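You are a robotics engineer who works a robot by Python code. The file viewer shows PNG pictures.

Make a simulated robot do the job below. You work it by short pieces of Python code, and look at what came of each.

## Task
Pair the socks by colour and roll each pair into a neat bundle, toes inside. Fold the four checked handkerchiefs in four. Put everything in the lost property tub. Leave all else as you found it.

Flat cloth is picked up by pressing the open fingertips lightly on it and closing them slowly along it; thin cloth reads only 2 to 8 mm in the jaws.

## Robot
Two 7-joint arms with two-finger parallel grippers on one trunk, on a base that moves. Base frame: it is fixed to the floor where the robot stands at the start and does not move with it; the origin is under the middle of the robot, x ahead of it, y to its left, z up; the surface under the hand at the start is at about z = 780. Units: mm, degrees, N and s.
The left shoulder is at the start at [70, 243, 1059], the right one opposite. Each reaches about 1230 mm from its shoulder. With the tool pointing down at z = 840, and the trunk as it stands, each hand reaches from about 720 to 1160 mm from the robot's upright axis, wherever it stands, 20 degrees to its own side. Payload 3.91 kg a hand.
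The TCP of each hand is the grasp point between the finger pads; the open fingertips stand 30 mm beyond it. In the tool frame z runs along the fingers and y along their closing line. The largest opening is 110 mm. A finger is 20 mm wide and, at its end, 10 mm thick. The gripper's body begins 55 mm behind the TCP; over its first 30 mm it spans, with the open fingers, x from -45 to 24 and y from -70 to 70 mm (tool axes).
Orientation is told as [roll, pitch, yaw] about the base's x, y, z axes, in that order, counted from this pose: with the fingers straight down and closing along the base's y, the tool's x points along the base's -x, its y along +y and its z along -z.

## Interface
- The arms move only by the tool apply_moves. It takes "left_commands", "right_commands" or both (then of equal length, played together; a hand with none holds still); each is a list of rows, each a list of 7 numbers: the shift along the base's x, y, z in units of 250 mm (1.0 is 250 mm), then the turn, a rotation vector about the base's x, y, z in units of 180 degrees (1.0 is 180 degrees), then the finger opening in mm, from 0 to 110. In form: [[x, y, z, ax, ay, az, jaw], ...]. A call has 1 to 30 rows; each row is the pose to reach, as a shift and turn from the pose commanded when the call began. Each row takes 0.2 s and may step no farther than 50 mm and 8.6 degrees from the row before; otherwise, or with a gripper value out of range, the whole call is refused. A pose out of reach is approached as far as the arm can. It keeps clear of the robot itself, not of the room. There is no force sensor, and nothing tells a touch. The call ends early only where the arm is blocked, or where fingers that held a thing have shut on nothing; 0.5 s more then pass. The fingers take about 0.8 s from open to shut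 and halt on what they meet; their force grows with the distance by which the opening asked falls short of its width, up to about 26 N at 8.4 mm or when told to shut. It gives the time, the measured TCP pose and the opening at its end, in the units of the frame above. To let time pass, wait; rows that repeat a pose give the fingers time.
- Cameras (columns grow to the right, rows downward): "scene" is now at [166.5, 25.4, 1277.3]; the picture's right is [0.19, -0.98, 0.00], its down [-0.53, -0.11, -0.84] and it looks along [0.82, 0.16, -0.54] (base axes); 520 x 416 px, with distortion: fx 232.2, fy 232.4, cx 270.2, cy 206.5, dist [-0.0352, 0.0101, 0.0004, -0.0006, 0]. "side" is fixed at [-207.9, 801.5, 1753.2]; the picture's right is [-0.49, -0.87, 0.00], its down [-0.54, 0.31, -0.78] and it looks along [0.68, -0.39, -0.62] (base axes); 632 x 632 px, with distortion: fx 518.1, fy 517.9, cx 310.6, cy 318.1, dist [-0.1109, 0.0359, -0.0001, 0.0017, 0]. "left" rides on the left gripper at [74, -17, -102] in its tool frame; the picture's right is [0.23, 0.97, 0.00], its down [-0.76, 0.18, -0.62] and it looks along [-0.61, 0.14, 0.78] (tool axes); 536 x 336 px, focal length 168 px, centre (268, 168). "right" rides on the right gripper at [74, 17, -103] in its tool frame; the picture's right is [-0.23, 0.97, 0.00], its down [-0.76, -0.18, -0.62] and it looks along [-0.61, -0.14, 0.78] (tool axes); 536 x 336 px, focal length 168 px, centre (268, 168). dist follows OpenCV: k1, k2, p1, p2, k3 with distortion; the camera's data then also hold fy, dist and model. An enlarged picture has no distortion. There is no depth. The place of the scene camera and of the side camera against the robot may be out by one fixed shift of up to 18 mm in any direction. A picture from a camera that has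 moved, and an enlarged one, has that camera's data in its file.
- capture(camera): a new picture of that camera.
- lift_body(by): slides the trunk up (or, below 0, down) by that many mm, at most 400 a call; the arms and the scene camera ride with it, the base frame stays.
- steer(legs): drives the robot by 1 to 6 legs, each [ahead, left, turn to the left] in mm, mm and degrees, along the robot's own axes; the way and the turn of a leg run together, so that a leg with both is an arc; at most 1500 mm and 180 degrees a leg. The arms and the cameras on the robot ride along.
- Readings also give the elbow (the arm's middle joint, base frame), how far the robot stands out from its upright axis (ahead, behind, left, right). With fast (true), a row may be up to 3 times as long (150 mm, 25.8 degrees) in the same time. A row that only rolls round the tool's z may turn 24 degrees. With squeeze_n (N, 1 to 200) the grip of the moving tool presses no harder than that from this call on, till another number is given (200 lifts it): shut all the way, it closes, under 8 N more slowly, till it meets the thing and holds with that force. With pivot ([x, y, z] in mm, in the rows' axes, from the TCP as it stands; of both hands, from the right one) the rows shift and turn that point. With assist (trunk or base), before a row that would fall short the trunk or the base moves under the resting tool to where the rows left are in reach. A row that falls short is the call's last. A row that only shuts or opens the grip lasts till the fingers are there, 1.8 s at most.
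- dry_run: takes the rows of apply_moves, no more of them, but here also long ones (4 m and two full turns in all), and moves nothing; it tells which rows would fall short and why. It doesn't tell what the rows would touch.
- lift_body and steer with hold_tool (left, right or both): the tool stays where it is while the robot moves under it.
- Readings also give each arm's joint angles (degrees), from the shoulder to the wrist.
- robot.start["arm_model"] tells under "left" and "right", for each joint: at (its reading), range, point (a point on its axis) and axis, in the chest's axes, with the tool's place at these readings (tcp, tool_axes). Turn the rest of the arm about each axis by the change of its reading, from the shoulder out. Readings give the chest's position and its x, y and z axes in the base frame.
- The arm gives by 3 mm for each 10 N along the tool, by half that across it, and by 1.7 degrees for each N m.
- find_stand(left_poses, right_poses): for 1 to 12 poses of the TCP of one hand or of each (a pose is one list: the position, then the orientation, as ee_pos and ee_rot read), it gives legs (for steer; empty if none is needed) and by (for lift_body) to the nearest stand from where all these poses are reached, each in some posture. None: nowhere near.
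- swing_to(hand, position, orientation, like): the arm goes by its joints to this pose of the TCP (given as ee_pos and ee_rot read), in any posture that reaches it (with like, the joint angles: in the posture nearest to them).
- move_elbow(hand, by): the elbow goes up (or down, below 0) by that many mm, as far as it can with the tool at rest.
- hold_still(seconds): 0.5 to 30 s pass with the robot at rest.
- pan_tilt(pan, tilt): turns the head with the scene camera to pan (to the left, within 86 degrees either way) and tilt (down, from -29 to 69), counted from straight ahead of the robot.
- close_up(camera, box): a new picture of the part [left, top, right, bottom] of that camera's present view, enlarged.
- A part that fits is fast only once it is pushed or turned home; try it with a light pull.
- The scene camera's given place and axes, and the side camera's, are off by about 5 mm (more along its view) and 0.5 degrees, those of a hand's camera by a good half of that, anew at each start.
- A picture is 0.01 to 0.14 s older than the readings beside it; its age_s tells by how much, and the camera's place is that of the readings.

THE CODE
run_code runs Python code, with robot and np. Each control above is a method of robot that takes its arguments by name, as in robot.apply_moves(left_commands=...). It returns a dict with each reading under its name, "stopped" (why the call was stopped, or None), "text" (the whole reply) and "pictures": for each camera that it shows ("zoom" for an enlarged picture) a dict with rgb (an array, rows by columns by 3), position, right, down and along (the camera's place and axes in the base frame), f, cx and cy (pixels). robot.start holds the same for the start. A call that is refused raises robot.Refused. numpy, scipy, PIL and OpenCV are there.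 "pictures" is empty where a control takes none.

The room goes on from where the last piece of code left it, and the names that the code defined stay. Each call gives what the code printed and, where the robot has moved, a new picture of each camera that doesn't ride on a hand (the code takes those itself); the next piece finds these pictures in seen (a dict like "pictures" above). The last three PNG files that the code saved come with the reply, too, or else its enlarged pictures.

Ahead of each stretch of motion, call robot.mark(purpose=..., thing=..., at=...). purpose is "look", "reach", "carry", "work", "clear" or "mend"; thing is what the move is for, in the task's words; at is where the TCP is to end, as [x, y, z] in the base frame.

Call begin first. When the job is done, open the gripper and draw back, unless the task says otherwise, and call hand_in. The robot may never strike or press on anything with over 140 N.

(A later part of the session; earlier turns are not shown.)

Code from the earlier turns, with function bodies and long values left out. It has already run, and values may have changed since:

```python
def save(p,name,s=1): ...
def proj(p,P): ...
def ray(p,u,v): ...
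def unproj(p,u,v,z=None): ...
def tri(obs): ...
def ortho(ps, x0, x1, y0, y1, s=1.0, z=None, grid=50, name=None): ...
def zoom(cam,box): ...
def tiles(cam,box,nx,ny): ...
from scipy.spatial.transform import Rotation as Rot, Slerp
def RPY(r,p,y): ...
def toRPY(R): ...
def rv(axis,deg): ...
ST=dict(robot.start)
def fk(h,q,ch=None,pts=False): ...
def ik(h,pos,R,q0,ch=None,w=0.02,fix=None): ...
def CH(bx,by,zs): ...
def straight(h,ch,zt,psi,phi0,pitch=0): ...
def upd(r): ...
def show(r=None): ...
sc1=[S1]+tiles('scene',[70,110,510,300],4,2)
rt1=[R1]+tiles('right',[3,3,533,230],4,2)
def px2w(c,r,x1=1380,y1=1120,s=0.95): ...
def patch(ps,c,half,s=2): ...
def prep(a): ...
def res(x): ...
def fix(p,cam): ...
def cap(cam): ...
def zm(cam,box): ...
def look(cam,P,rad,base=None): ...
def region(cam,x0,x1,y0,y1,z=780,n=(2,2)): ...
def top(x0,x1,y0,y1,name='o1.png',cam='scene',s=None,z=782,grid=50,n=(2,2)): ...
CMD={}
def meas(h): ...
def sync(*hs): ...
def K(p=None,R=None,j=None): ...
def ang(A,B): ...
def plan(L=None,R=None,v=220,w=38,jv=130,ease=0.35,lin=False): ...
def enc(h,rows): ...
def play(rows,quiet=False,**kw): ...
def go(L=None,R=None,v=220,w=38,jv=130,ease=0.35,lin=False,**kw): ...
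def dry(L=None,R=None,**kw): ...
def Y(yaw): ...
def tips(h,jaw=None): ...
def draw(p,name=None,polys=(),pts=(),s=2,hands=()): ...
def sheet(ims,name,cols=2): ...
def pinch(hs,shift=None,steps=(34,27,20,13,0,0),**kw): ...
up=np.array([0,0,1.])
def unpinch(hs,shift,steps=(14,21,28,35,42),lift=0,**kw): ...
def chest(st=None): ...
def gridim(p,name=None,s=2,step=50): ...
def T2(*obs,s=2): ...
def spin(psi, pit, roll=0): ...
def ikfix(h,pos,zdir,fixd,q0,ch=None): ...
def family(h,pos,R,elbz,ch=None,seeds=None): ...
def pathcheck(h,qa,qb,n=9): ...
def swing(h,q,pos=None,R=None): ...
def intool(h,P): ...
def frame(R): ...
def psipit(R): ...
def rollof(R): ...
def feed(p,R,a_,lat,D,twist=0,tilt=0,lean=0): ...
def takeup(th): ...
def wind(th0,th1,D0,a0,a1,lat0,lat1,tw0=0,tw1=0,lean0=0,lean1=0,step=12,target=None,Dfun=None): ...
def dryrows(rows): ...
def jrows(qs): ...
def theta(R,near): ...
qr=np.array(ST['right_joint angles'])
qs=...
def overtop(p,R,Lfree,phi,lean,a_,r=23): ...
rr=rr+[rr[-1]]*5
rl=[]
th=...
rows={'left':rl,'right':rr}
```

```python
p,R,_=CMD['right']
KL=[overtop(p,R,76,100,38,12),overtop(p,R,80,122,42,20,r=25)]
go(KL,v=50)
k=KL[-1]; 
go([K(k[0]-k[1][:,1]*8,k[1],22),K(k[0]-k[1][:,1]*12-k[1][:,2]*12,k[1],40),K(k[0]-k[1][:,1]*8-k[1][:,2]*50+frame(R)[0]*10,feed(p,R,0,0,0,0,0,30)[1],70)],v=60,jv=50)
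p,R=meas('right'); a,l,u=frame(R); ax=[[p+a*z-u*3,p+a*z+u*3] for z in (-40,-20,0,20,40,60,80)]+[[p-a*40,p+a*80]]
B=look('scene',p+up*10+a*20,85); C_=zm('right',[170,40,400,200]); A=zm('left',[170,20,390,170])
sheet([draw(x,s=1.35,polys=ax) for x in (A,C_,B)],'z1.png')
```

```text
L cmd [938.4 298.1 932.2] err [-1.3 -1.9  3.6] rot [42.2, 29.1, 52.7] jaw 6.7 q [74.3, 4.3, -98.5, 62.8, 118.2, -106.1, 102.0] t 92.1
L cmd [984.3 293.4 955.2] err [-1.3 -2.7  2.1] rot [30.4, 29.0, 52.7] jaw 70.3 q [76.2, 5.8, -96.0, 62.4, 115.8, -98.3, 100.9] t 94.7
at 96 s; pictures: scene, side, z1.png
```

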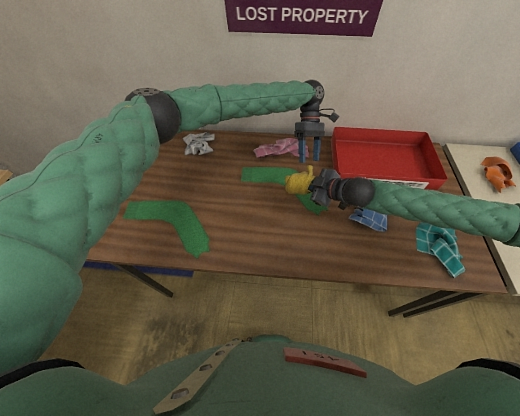

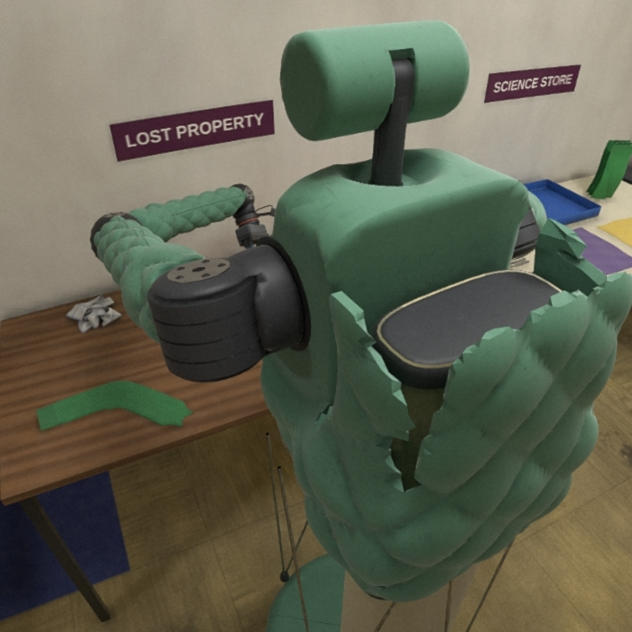

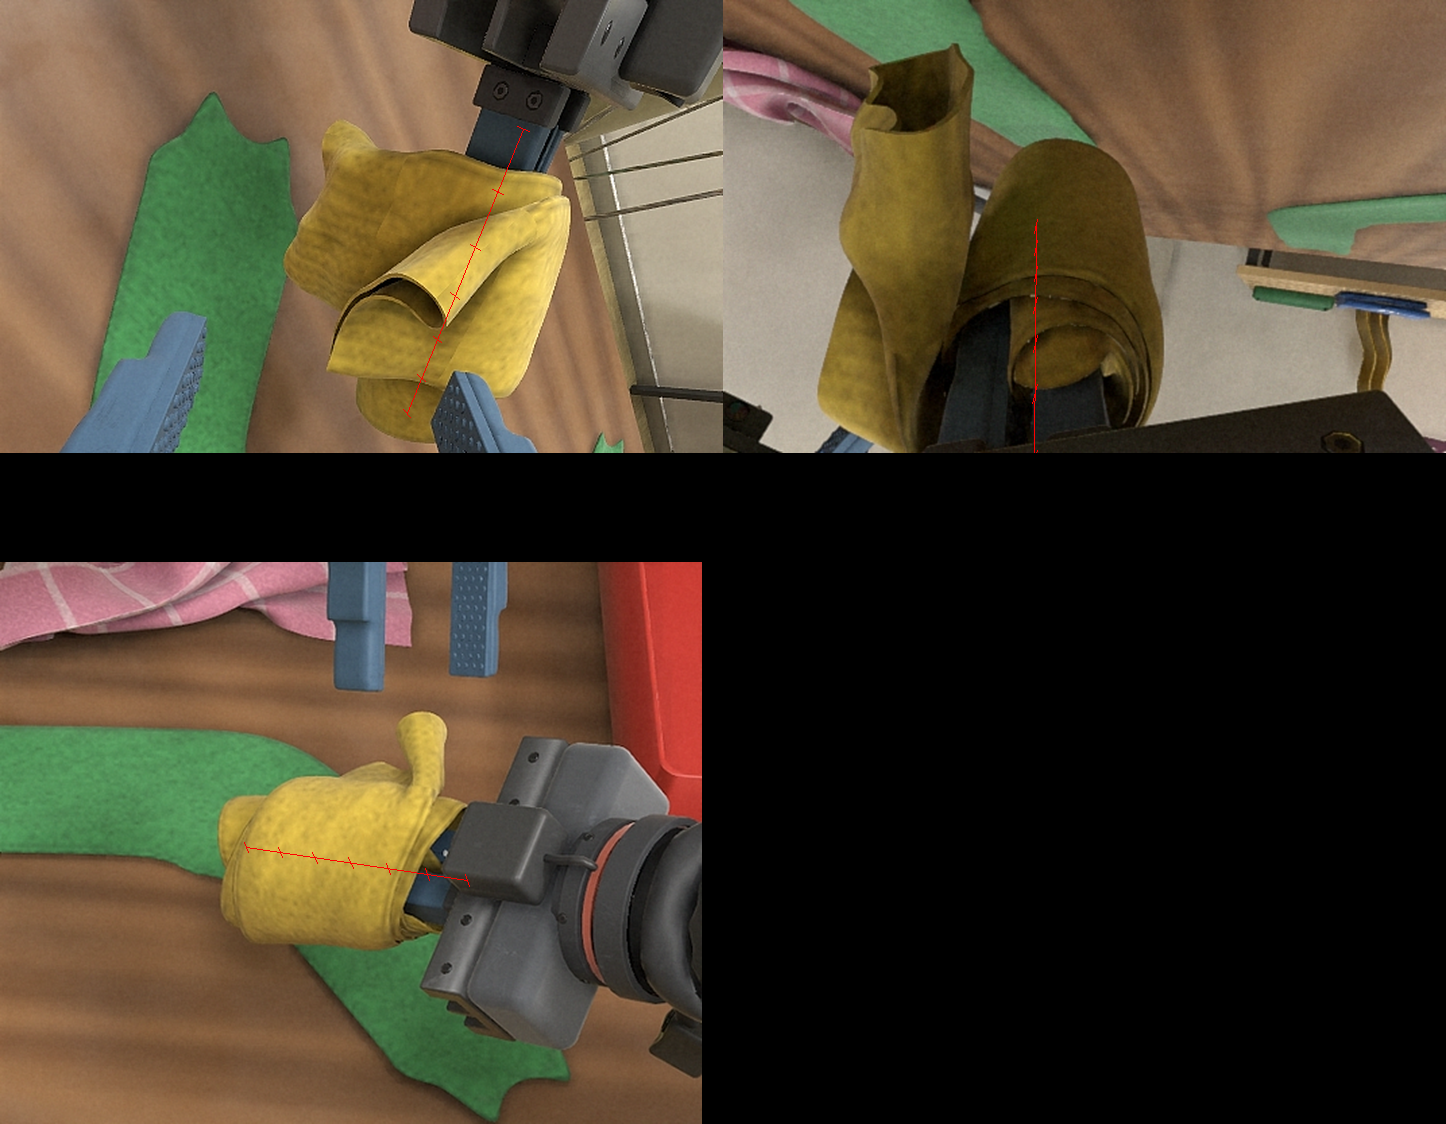

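```python
p,R,_=CMD['right']; a,l,u=frame(R)
robot.mark(purpose='reach',thing='yellow sock bundle',at=list(map(float,p+a*44)))
k1=feed(p,R,42,-16,75,0,-8,12); k2=feed(p,R,44,-8,2,0,-8,5)
go([K(k1[0],k1[1],105),K(k2[0],k2[1],105)],v=90)
c=k2[0]+l*8
rows={'left':[[k2[0]+l*8*s,k2[1],j] for s,j in ((.25,90),(.5,75),(.75,60),(1,48),(1,38))]}
play(rows)
B=look('scene',p+up*10+a*20,85); C_=zm('right',[170,40,400,200]); A=zm('left',[150,50,400,210])
sheet([draw(x,s=1.35) for x in (A,C_,B)],'z1.png')
```

```text
L cmd [905.  333.5 896.6] err [-2.  -1.1  2.6] rot [4.8, 20.8, 51.9] jaw 104.3 q [74.1, 20.9, -99.0, 92.1, 94.9, -68.9, 118.4] t 98.6
L cmd [898.6 338.3 896.6] err [-1.6 -1.3  2.2] rot [5.1, 20.9, 52.1] jaw 42.5 q [74.0, 21.5, -99.0, 93.0, 94.7, -69.0, 118.9] t 99.9
at 100 s; pictures: scene, side, z1.png
```

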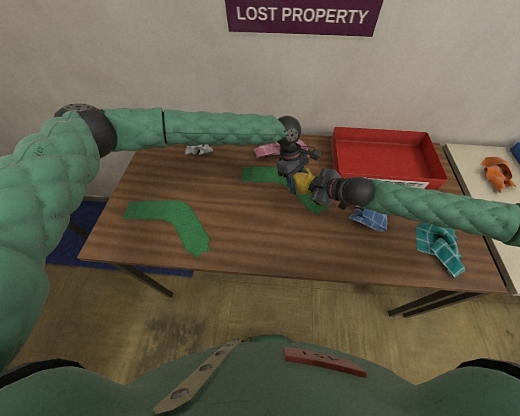

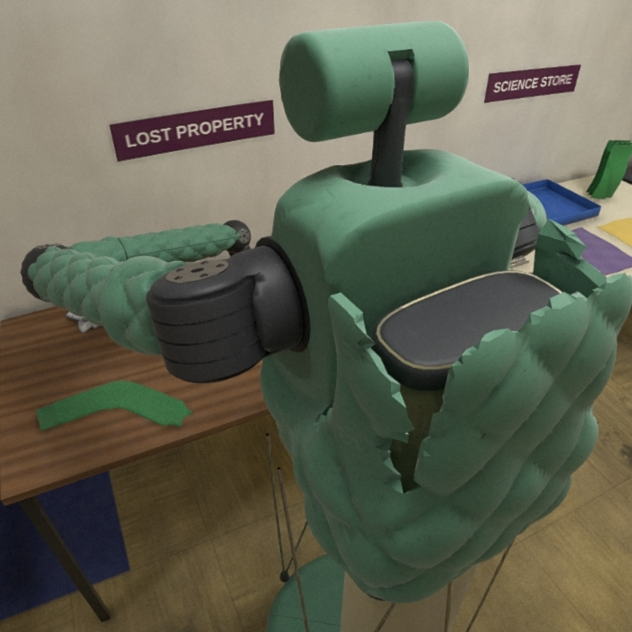

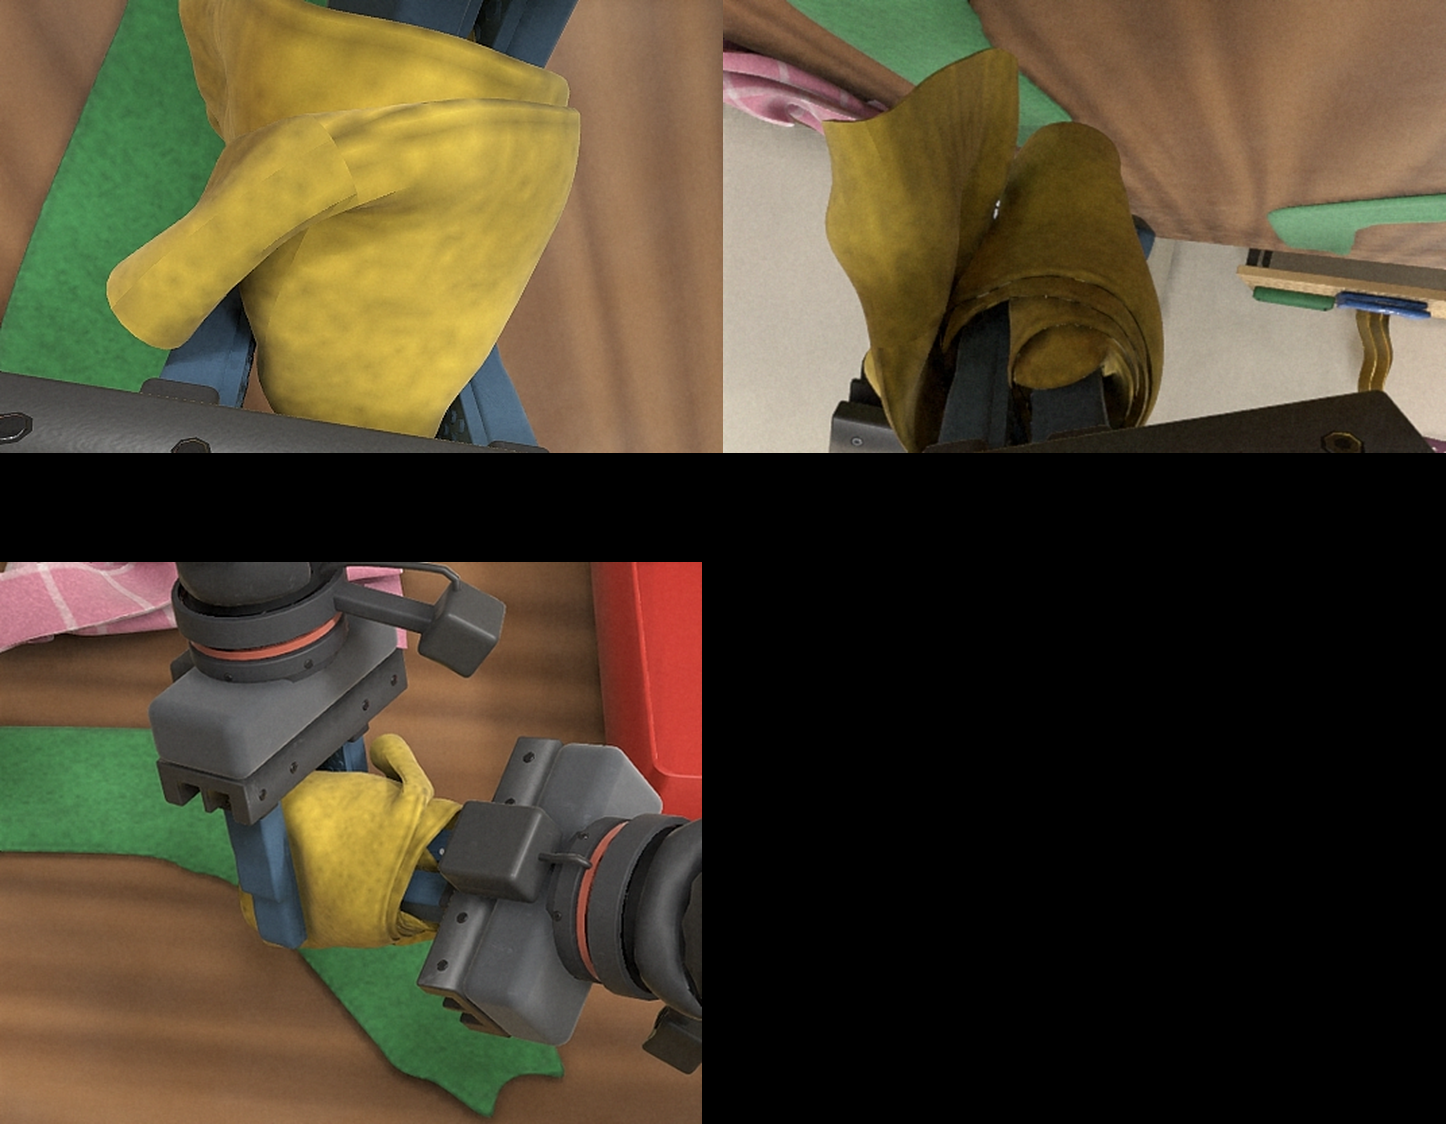

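```python
k=CMD['left']; play({'left':[[k[0],k[1],0.]]*2},squeeze_n=6)
robot.mark(purpose='clear',thing='yellow sock bundle',at=list(map(float,p-a*85)))
k=CMD['right']; play({'right':[[k[0],k[1],9.]]*2})
pW=k[0].copy()
go(None,[K(pW-a*25)],v=40)
print(ST['left_gripper_width'])
B=look('scene',p+up*10+a*20,85); C_=zm('right',[170,40,400,200]); A=zm('left',[120,3,420,200])
sheet([draw(x,s=1.35) for x in (A,C_,B)],'z1.png')
```

```text
L cmd [898.6 338.3 896.6] err [-1.3 -1.8  2.3] rot [5.2, 20.9, 52.1] jaw 44.8 q [74.0, 21.4, -99.0, 92.9, 94.8, -69.1, 118.9] t 100.7
R cmd [874.6 306.9 916.2] err [0.2 0.6 0.3] rot [-36.6, -52.7, 95.6] jaw 6.7 q [46.8, 56.9, -81.0, 119.6, -157.7, 20.6, -166.8] t 101.8
R cmd [861.3 289.6 928.2] err [0.7 0.8 0.7] rot [-36.7, -52.7, 95.7] jaw 8.9 q [47.0, 59.6, -81.1, 121.8, -157.2, 20.1, -166.9] t 103.4
33.7
at 104 s; pictures: scene, side, z1.png
```

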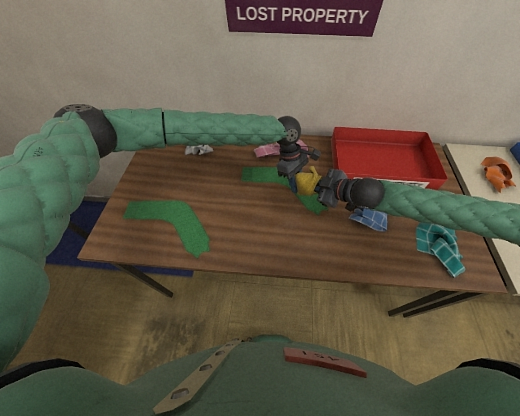

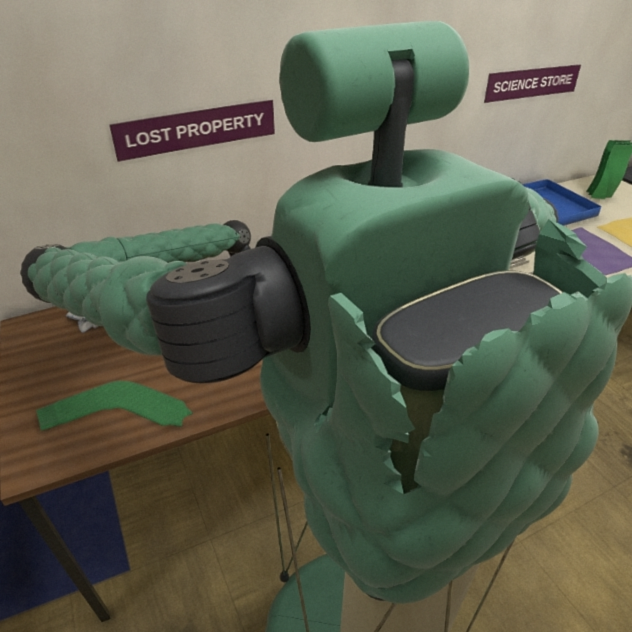

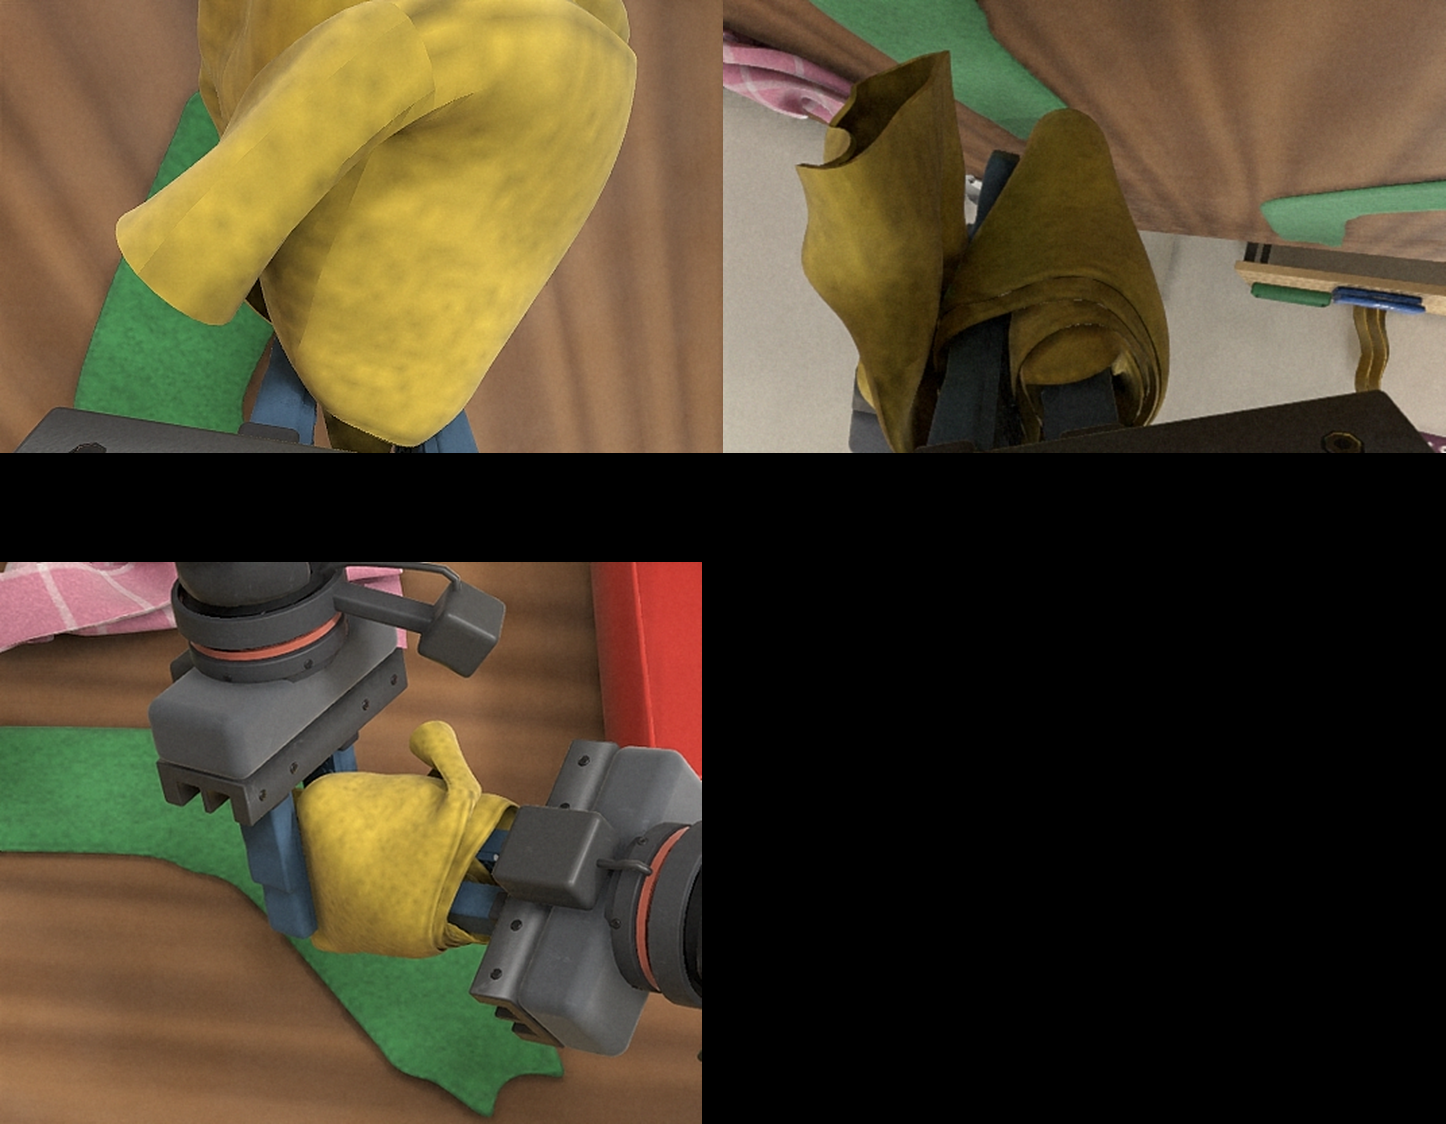

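```python
robot.mark(purpose='mend',thing='yellow sock bundle',at=list(map(float,CMD['left'][0])))
k=CMD['left']; c0=k[0].copy()
play({'left':[[c0-l*8,k[1],100.]]*3},squeeze_n=12)
go(None,[K(pW+a*1)],v=60)
play({'left':[[c0-l*8*(1-s),k[1],j] for s,j in ((.3,80),(.6,62),(1,48),(1,0),(1,0))]},squeeze_n=12)
B=look('scene',p+up*10+a*20,85); C_=zm('right',[170,40,400,200]); A=zm('left',[120,3,420,200])
print(robot.capture(camera='left').get('left_gripper_width'))
sheet([draw(x,s=1.35) for x in (A,C_,B)],'z1.png')
```

```text
L cmd [905.  333.5 896.6] err [-1.8 -1.5  2.4] rot [4.8, 20.6, 52.0] jaw 99.5 q [74.0, 20.8, -98.7, 92.0, 94.6, -69.2, 118.6] t 105.1
R cmd [875.2 307.6 915.7] err [0.3 0.6 0.1] rot [-36.7, -52.7, 95.7] jaw 8.9 q [46.8, 56.8, -81.0, 119.4, -157.6, 20.5, -167.1] t 106.3
L cmd [898.6 338.3 896.6] err [-1.5 -1.4  2. ] rot [5.0, 21.2, 52.1] jaw 45.9 q [73.6, 21.6, -98.5, 93.0, 94.5, -69.1, 118.7] t 110.1
None
at 111 s; pictures: scene, side, z1.png
```

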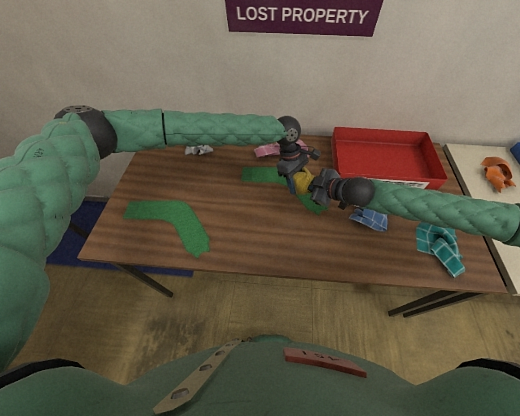

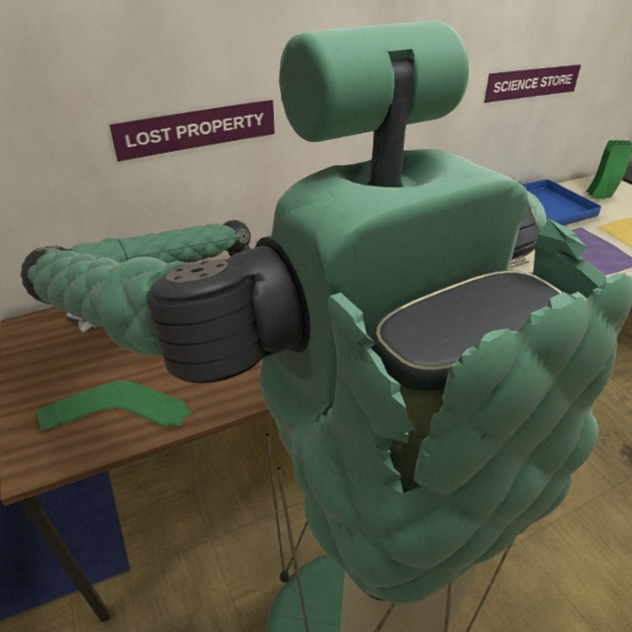

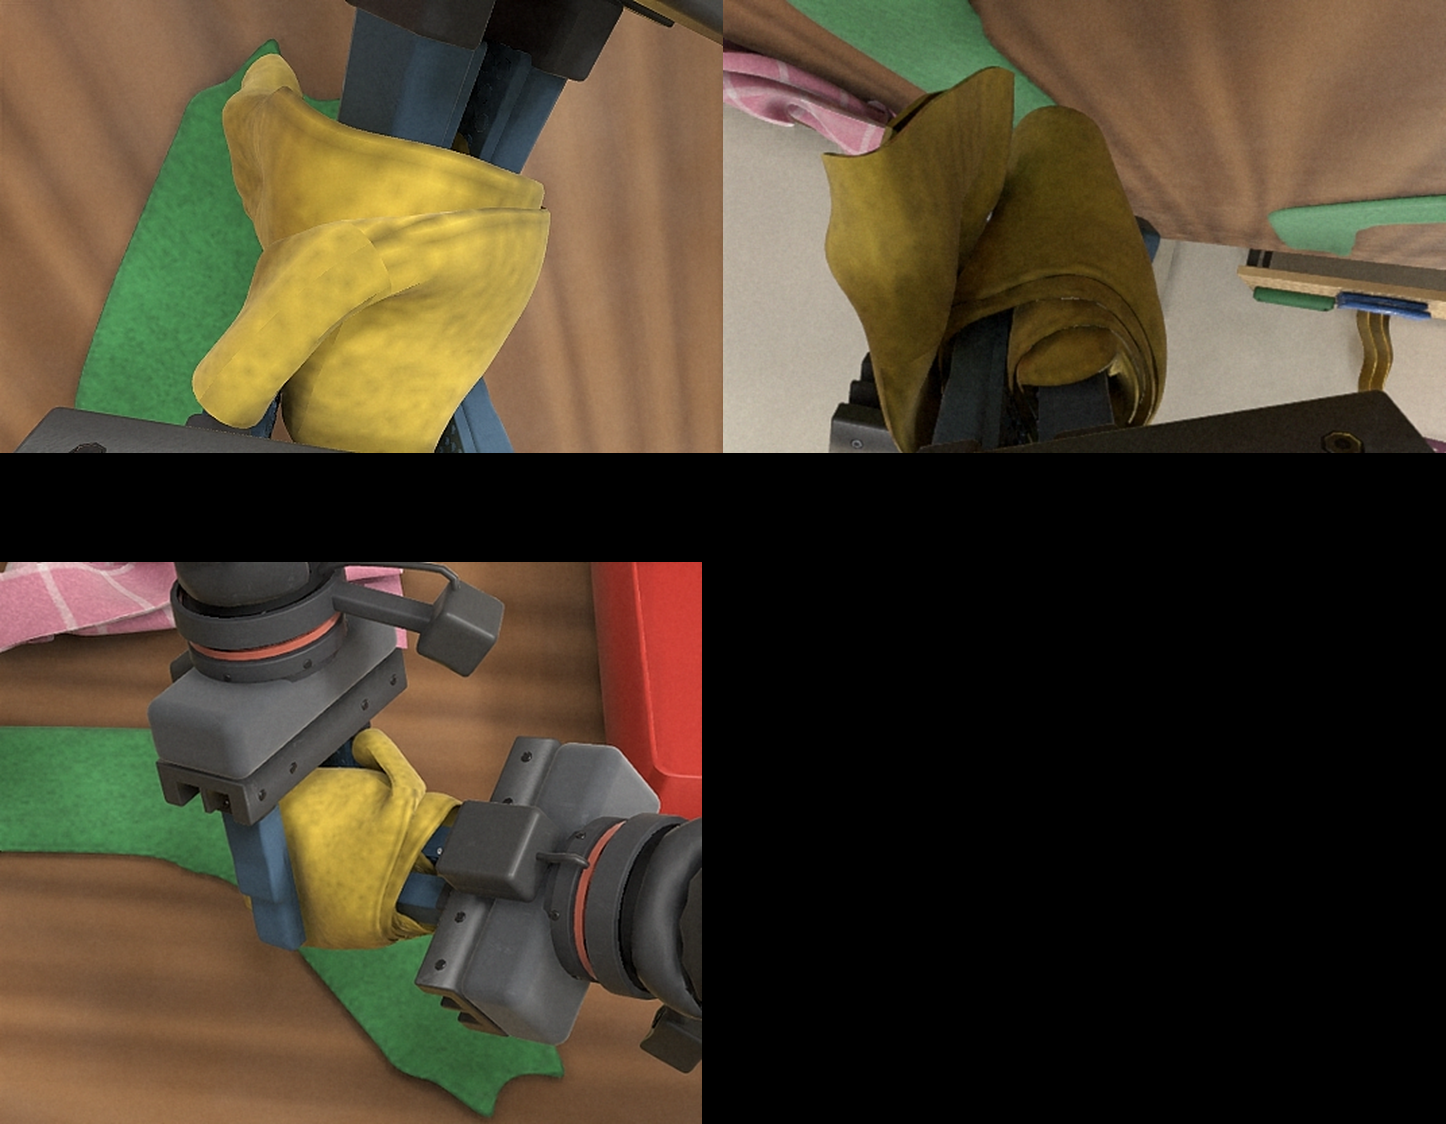

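```python
robot.mark(purpose='clear',thing='yellow sock bundle',at=list(map(float,pW-a*85)))
k=CMD['right']; p1,R1,_=k
play({'right':[[p1,R1,17.]]*4})
print('left',ST['left_gripper_width'])
play({'right':[[p1,R1@rv([0,0,1],t),8.] for t in (0,7,14,20,20)]})
print('left',ST['left_gripper_width'])
go(None,[K(p1-a*14)],v=30); print('left',ST['left_gripper_width'])
B=look('scene',p+up*10+a*20,85); C_=zm('right',[170,40,400,200]); A=zm('left',[120,3,420,200])
sheet([draw(x,s=1.35) for x in (A,C_,B)],'z1.png')
```

```text
R cmd [875.2 307.6 915.7] err [0.3 0.9 0.1] rot [-36.6, -52.8, 95.5] jaw 10.0 q [46.7, 56.7, -81.0, 119.4, -157.6, 20.6, -167.0] t 116.9
left 48.5
R cmd [875.2 307.6 915.7] err [-0.2  0.2  0.7] rot [-8.7, -60.5, 62.7] jaw 5.2 q [42.1, 56.3, -75.3, 119.5, -151.7, 21.7, -155.3] t 118.8
left 41.1
R cmd [867.7 297.9 922.4] err [0.7 0.7 0.7] rot [-8.6, -60.6, 62.6] jaw 6.7 q [42.1, 57.7, -75.2, 120.7, -151.4, 21.4, -155.2] t 120.8
left 27.0
at 122 s; pictures: scene, side, z1.png
```

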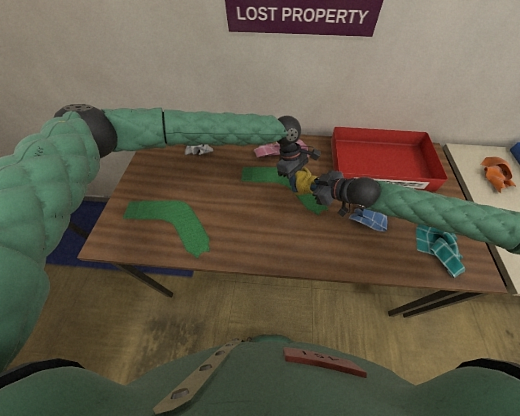

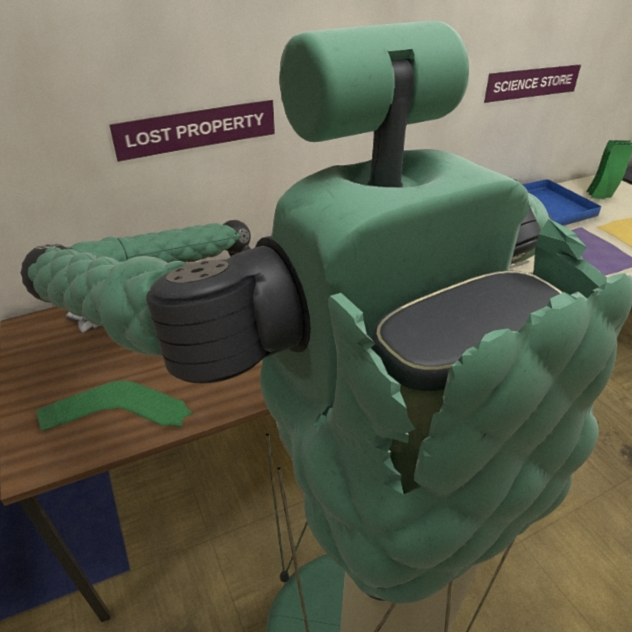

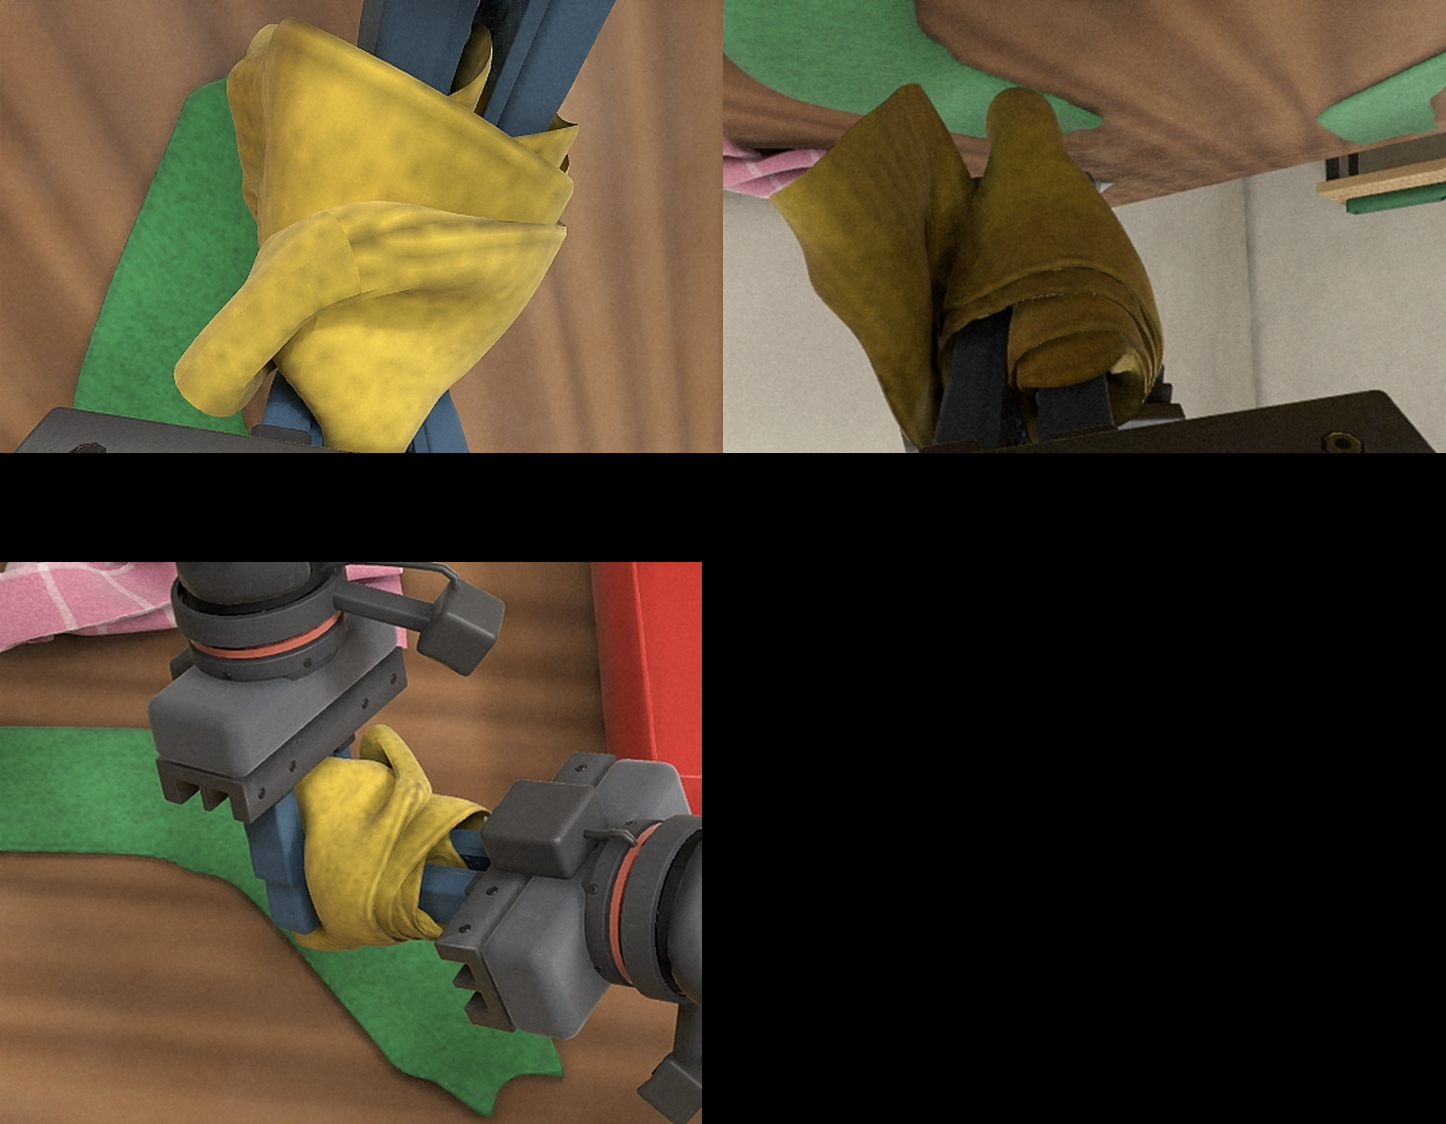

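```python
k=CMD['left']; play({'left':[[k[0],k[1],0.]]*2},squeeze_n=200)
p2,R2_,_=CMD['right']
play({'right':[[p2-a*d,R2_@rv([0,0,1],t),8.] for d,t in ((1,5),(3,11),(6,17),(9,22),(12,17),(15,11),(17,6))]}); print('left',ST['left_gripper_width'])
B=look('scene',p+up*10+a*20,85); C_=zm('right',[170,40,400,200]); A=zm('left',[120,3,420,200])
sheet([draw(x,s=1.35) for x in (A,C_,B)],'z1.png')
```

```text
L cmd [898.6 338.3 896.6] err [-1.  -0.9  2.2] rot [5.1, 20.9, 51.8] jaw 13.3 q [73.9, 21.5, -98.9, 92.9, 94.7, -69.2, 118.5] t 124.4
R cmd [858.7 286.1 930.7] err [0.3 1.  0.3] rot [2.8, -61.0, 49.5] jaw 7.8 q [40.0, 59.3, -72.7, 122.2, -149.5, 21.6, -151.1] t 126.3
left 12.6
at 127 s; pictures: scene, side, z1.png
```

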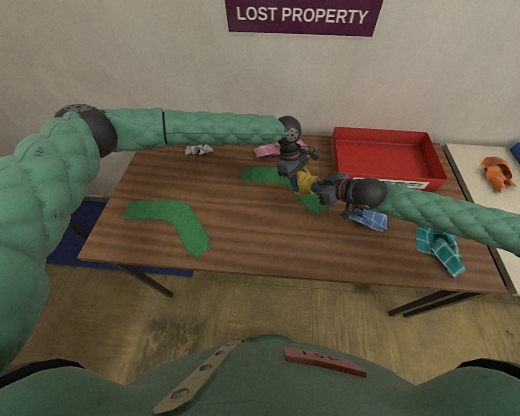

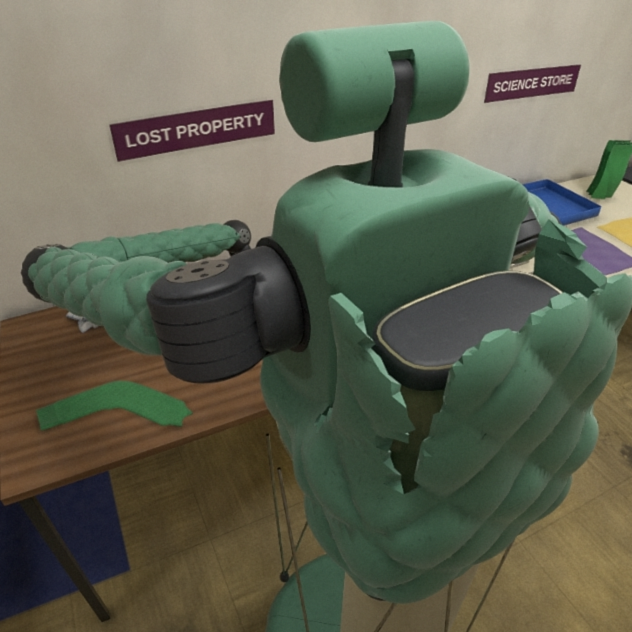

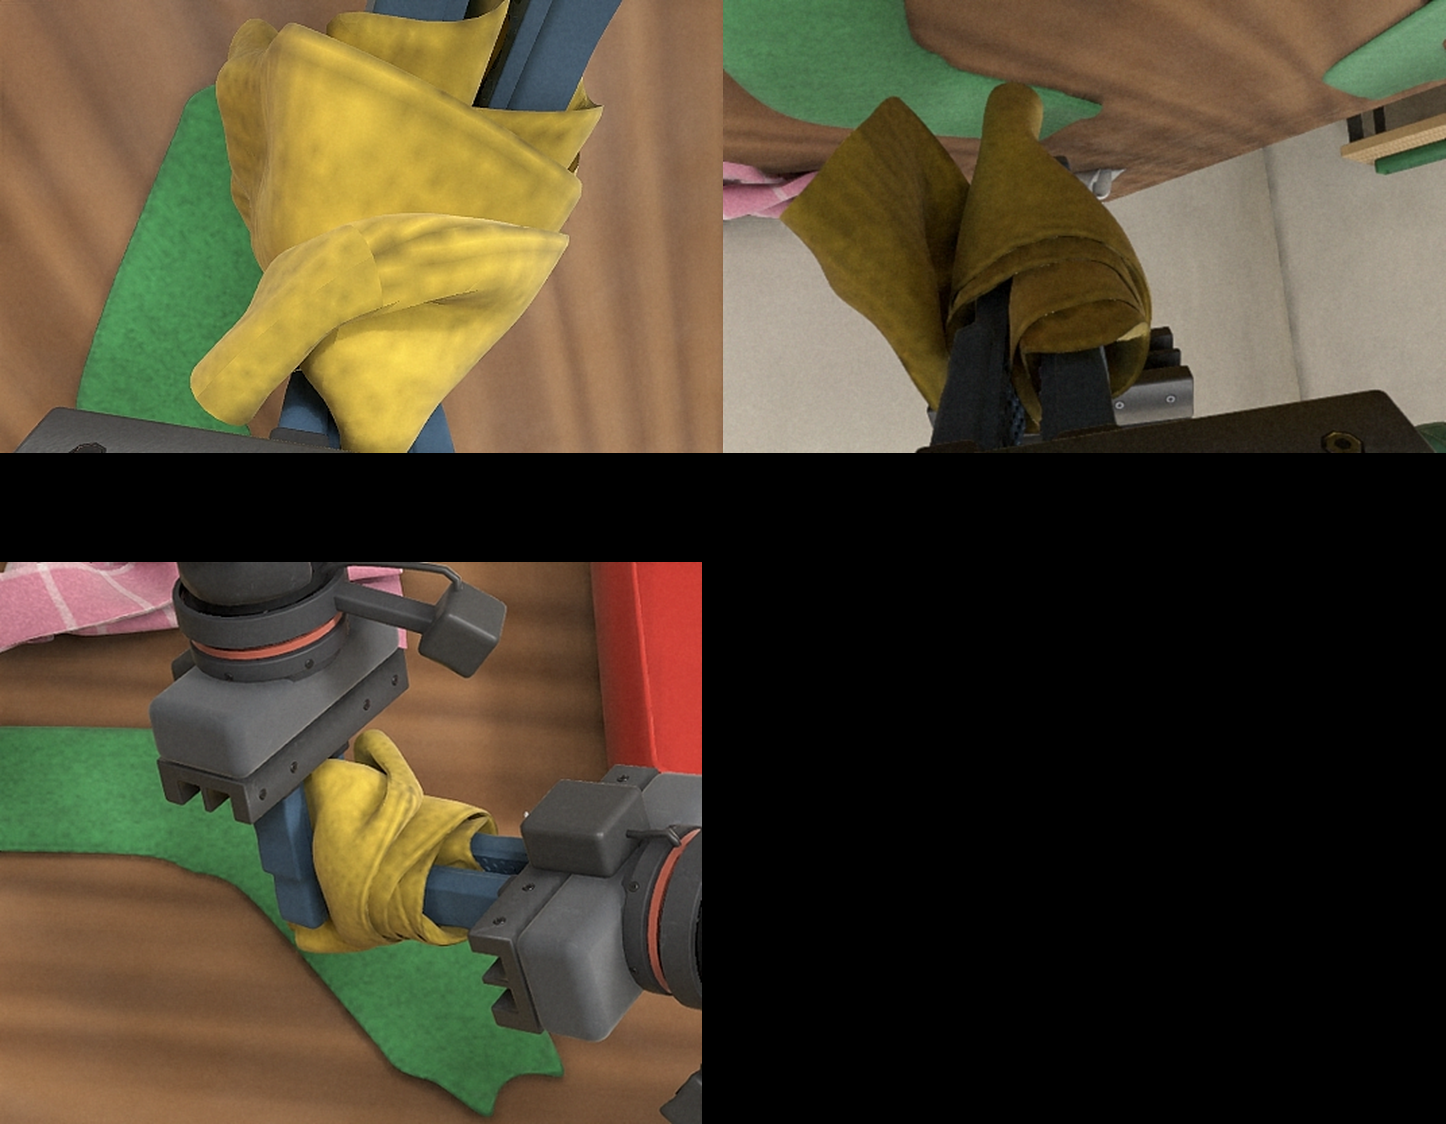

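```python
p3,R3_,_=CMD['right']
play({'right':[[p3-a*d,R3_@rv([0,0,1],t),8.] for d,t in ((3,-4),(8,-8),(14,-8),(21,-8),(30,-8),(40,-8),(52,-8),(64,-8),(72,-8))]}); print('left',ST['left_gripper_width'])
B=look('scene',p+up*10+a*20,85); C_=zm('right',[200,20,400,160]); A=zm('left',[120,3,420,200])
sheet([draw(x,s=1.35) for x in (A,C_,B)],'z1.png')
```

```text
R cmd [820.4 236.  965.5] err [0.2 0.4 0.2] rot [-11.6, -60.3, 66.0] jaw 7.8 q [42.3, 68.2, -75.3, 128.2, -149.2, 18.5, -156.8] t 129.2
left 12.2
at 129 s; pictures: scene, side, z1.png
```

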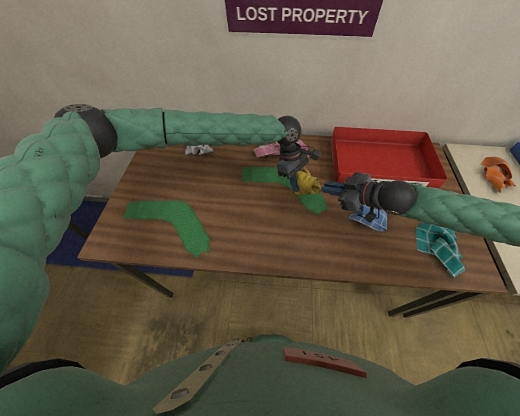

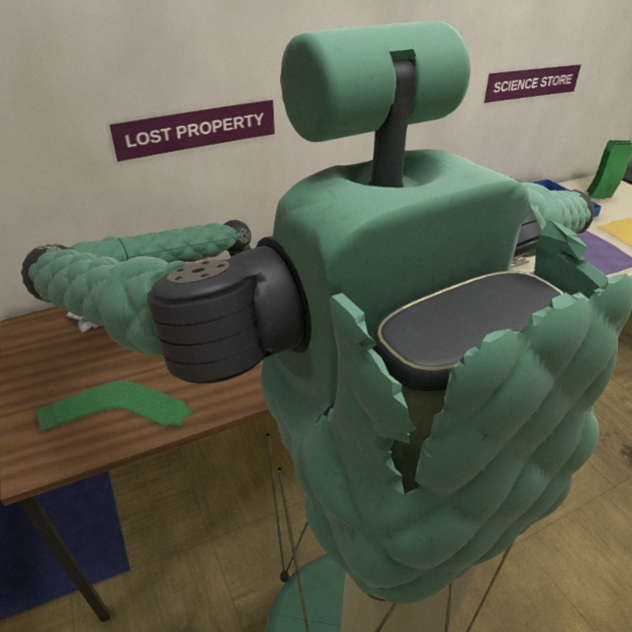

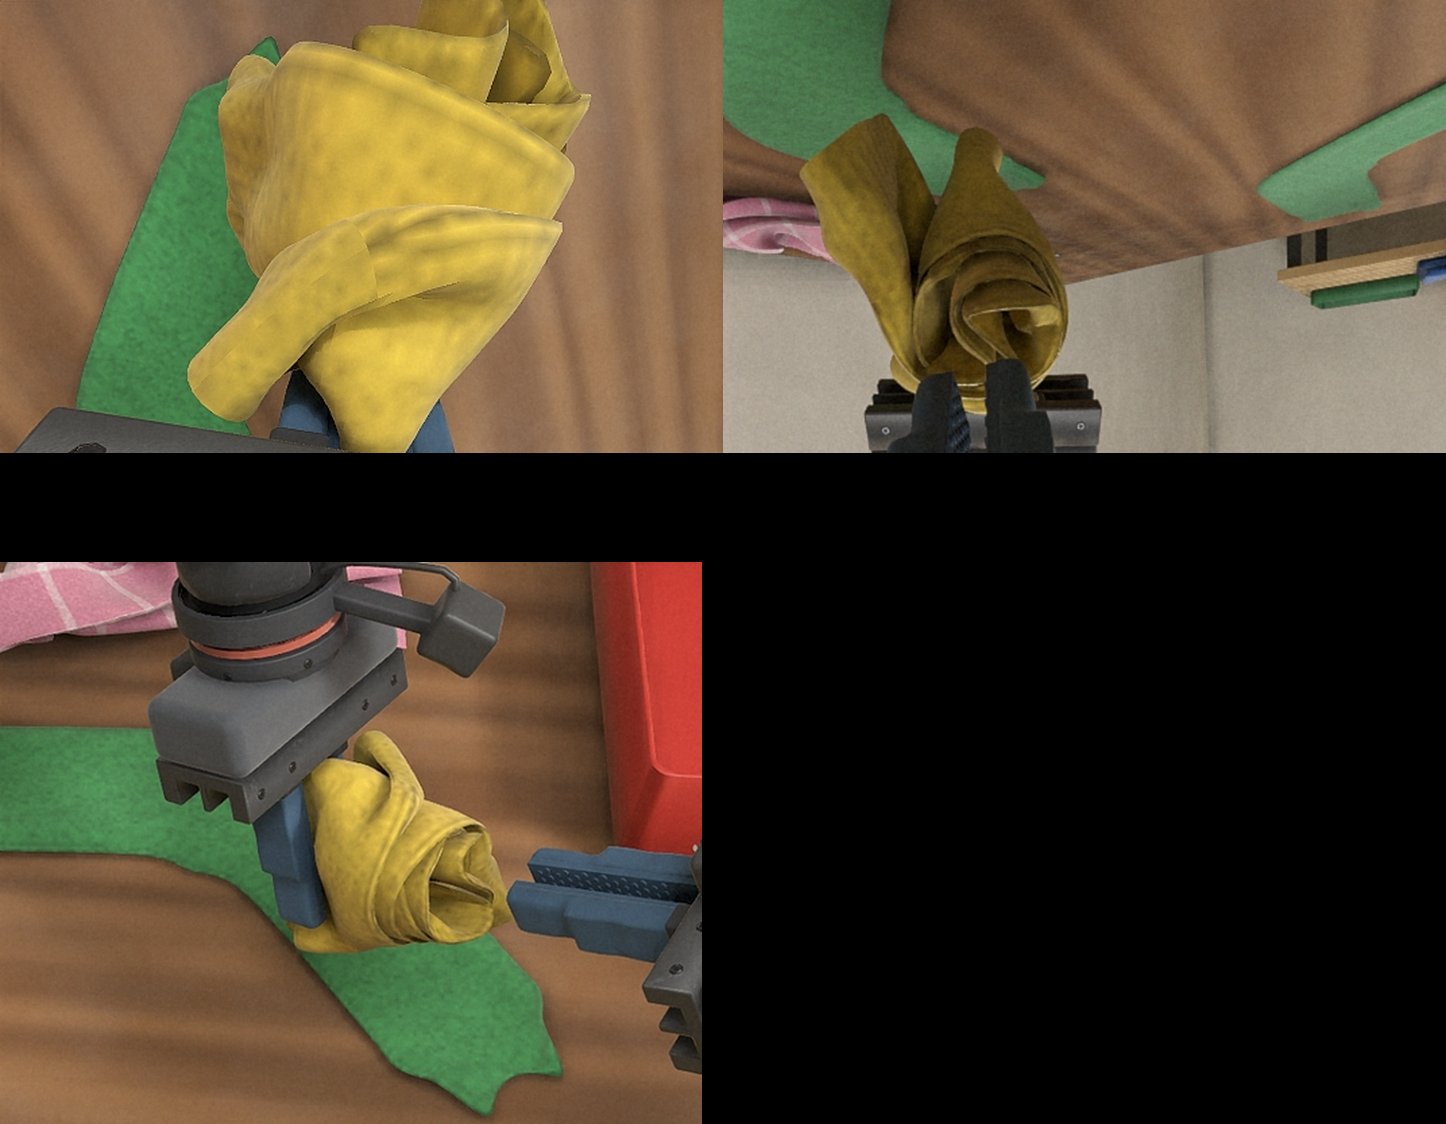

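```python
def from_ortho(p,cam,c,r,x1=1380,y1=1120,s=0.95):
    w=np.array([x1-r/s,y1-c/s,780.]); uv=proj(p,w); return (fix(p,cam),uv[0],uv[1])
S1r=sc1[0]; R1r=rt1[0]
for nm,s_,r_ in [('FL',(944,322),(953,359)),('FR',(1386,355),(1397,390)),('BR',(1409,60),(1415,97))]:
    print(nm,tri([from_ortho(S1r,'scene',*s_),from_ortho(R1r,'right',*r_)]))
f=from_ortho(S1r,'scene',966,28); print('BL',unproj(f[0],f[1],f[2],z=857))
for nm,s_,r_ in [('floor BR',(1333,152),(1280,146))]:
    print(nm,tri([from_ortho(S1r,'scene',*s_),from_ortho(R1r,'right',*r_)]))
for c,r in ((960,125),(1333,152),(915,386),(1310,416)):
    f=from_ortho(S1r,'scene',c,r); print(unproj(f[0],f[1],f[2],z=784))
ch=CH(250,290,1359)
for pos,R in [((1080,95,830),rv([1,0,0],25)@Y(-4)),((1075,100,830),rv([1,0,0],25)@RPY(0,-15,-4)),((1190,95,830),rv([1,0,0],25)@RPY(0,-25,-4))]:
    print(family('left',np.array(pos),R,1170,ch,seeds=[(90,-70,60)]))
print(family('right',np.array([712,680,812.]),Y(-58),1120,ch,seeds=[(-120,80,-30)]))
print(family('left',np.array([855,957,812.]),Y(-180),1200,ch,seeds=[(80,-70,-150)]))
```

```text
FL (array([980.5, 160.5, 859.4]), [0.32994939280487134, 0.32994939280468644])
FR (array([ 949.9, -253.6,  859.4]), [0.44106960541371504, 0.44106960541372353])
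BR (array([1221. , -270. ,  861.7]), [1.1821546333526003, 1.1821546333525363])
BL [1257.3  140.1  857. ]
floor BR (array([1251.1, -291.6,  747.9]), [12.348266871517993, 12.34826687151799])
[1251.4  114.6  784. ]
[1224.4 -274.   784. ]
[980.9 160.6 784. ]
[ 950.5 -251.6  784. ]
[array([  70.4,   -9.4, -101.7,   48. ,   68.3,  -93.2,   58.8])]
[array([  70.9,   -4.7, -103.6,   60.7,   55.8,  -88.3,   66.6])]
[array([  70.4,  -11.6, -103.9,   40.3,   49.4,  -75.7,   56.6])]
[array([  64.3,  -12.5, -106.4,   84.4, -115. ,   78.1,  -18.8])]
[array([  17.4,   74.2,  -41.7,   94. ,   71.7,  -68. , -164.3])]
at 129 s; pictures: none, as the robot has not moved
```

```python
robot.mark(purpose='carry',thing='yellow sock bundle',at=[1187,55,823])
KL=[K([930,330,960],RPY(3,5,20)),K([1010,290,985],RPY(3,-8,-40)),K([1085,230,960],RPY(5,-8,-94))]
R_end=Y(-58); R_s=CMD['right'][1]
sl=Slerp([0,1],Rot.from_matrix([R_s,R_end])); print('turn',ang(R_s,R_end))
KR=[K([785,200,975],sl(1/3).as_matrix(),20),K([735,210,970],sl(2/3).as_matrix(),32),K([690,270,950],R_end,42)]
r=dry(KL,KR)
if 'every row' in r['text']:
    go(KL,KR)
    upd(robot.steer(legs=[[38,-135,0]])); upd(robot.hold_still(seconds=0.5)); sync(); show()
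```

```text
turn 126.67499767488141
23 rows: every row is in reach
L cmd [1085.  230.  960.] err [-1.6 -1.7  2.2] rot [5.1, -7.9, -93.9] jaw 11.5 q [83.4, 4.5, -103.2, 69.0, 87.5, -65.1, -28.3] t 134.9
R cmd [690. 270. 950.] err [0.3 0.6 0.2] rot [0.2, 0.3, -57.7] jaw 40.7 q [33.9, 47.6, -59.6, 136.4, -126.0, 103.4, -47.5] t 134.9
L [1123.0, 95.4, 962.0] [5.1, -7.9, -93.9] jaw 11.5 q [83.4, 4.5, -103.2, 69.0, 87.5, -65.1, -28.3] elb [859.0, 546.0, 1290.0]
R [729.8, 137.6, 950.0] [0.2, 0.3, -57.6] jaw 40.7 q [33.9, 47.6, -59.6, 136.4, -126.0, 103.4, -47.5] elb [562.0, -325.0, 1049.0]
t 137.8 stopped None base [255.5, 290.0, 0.7] chest [266.7, 287.1, 1359.7]
at 138 s; pictures: scene, side
```

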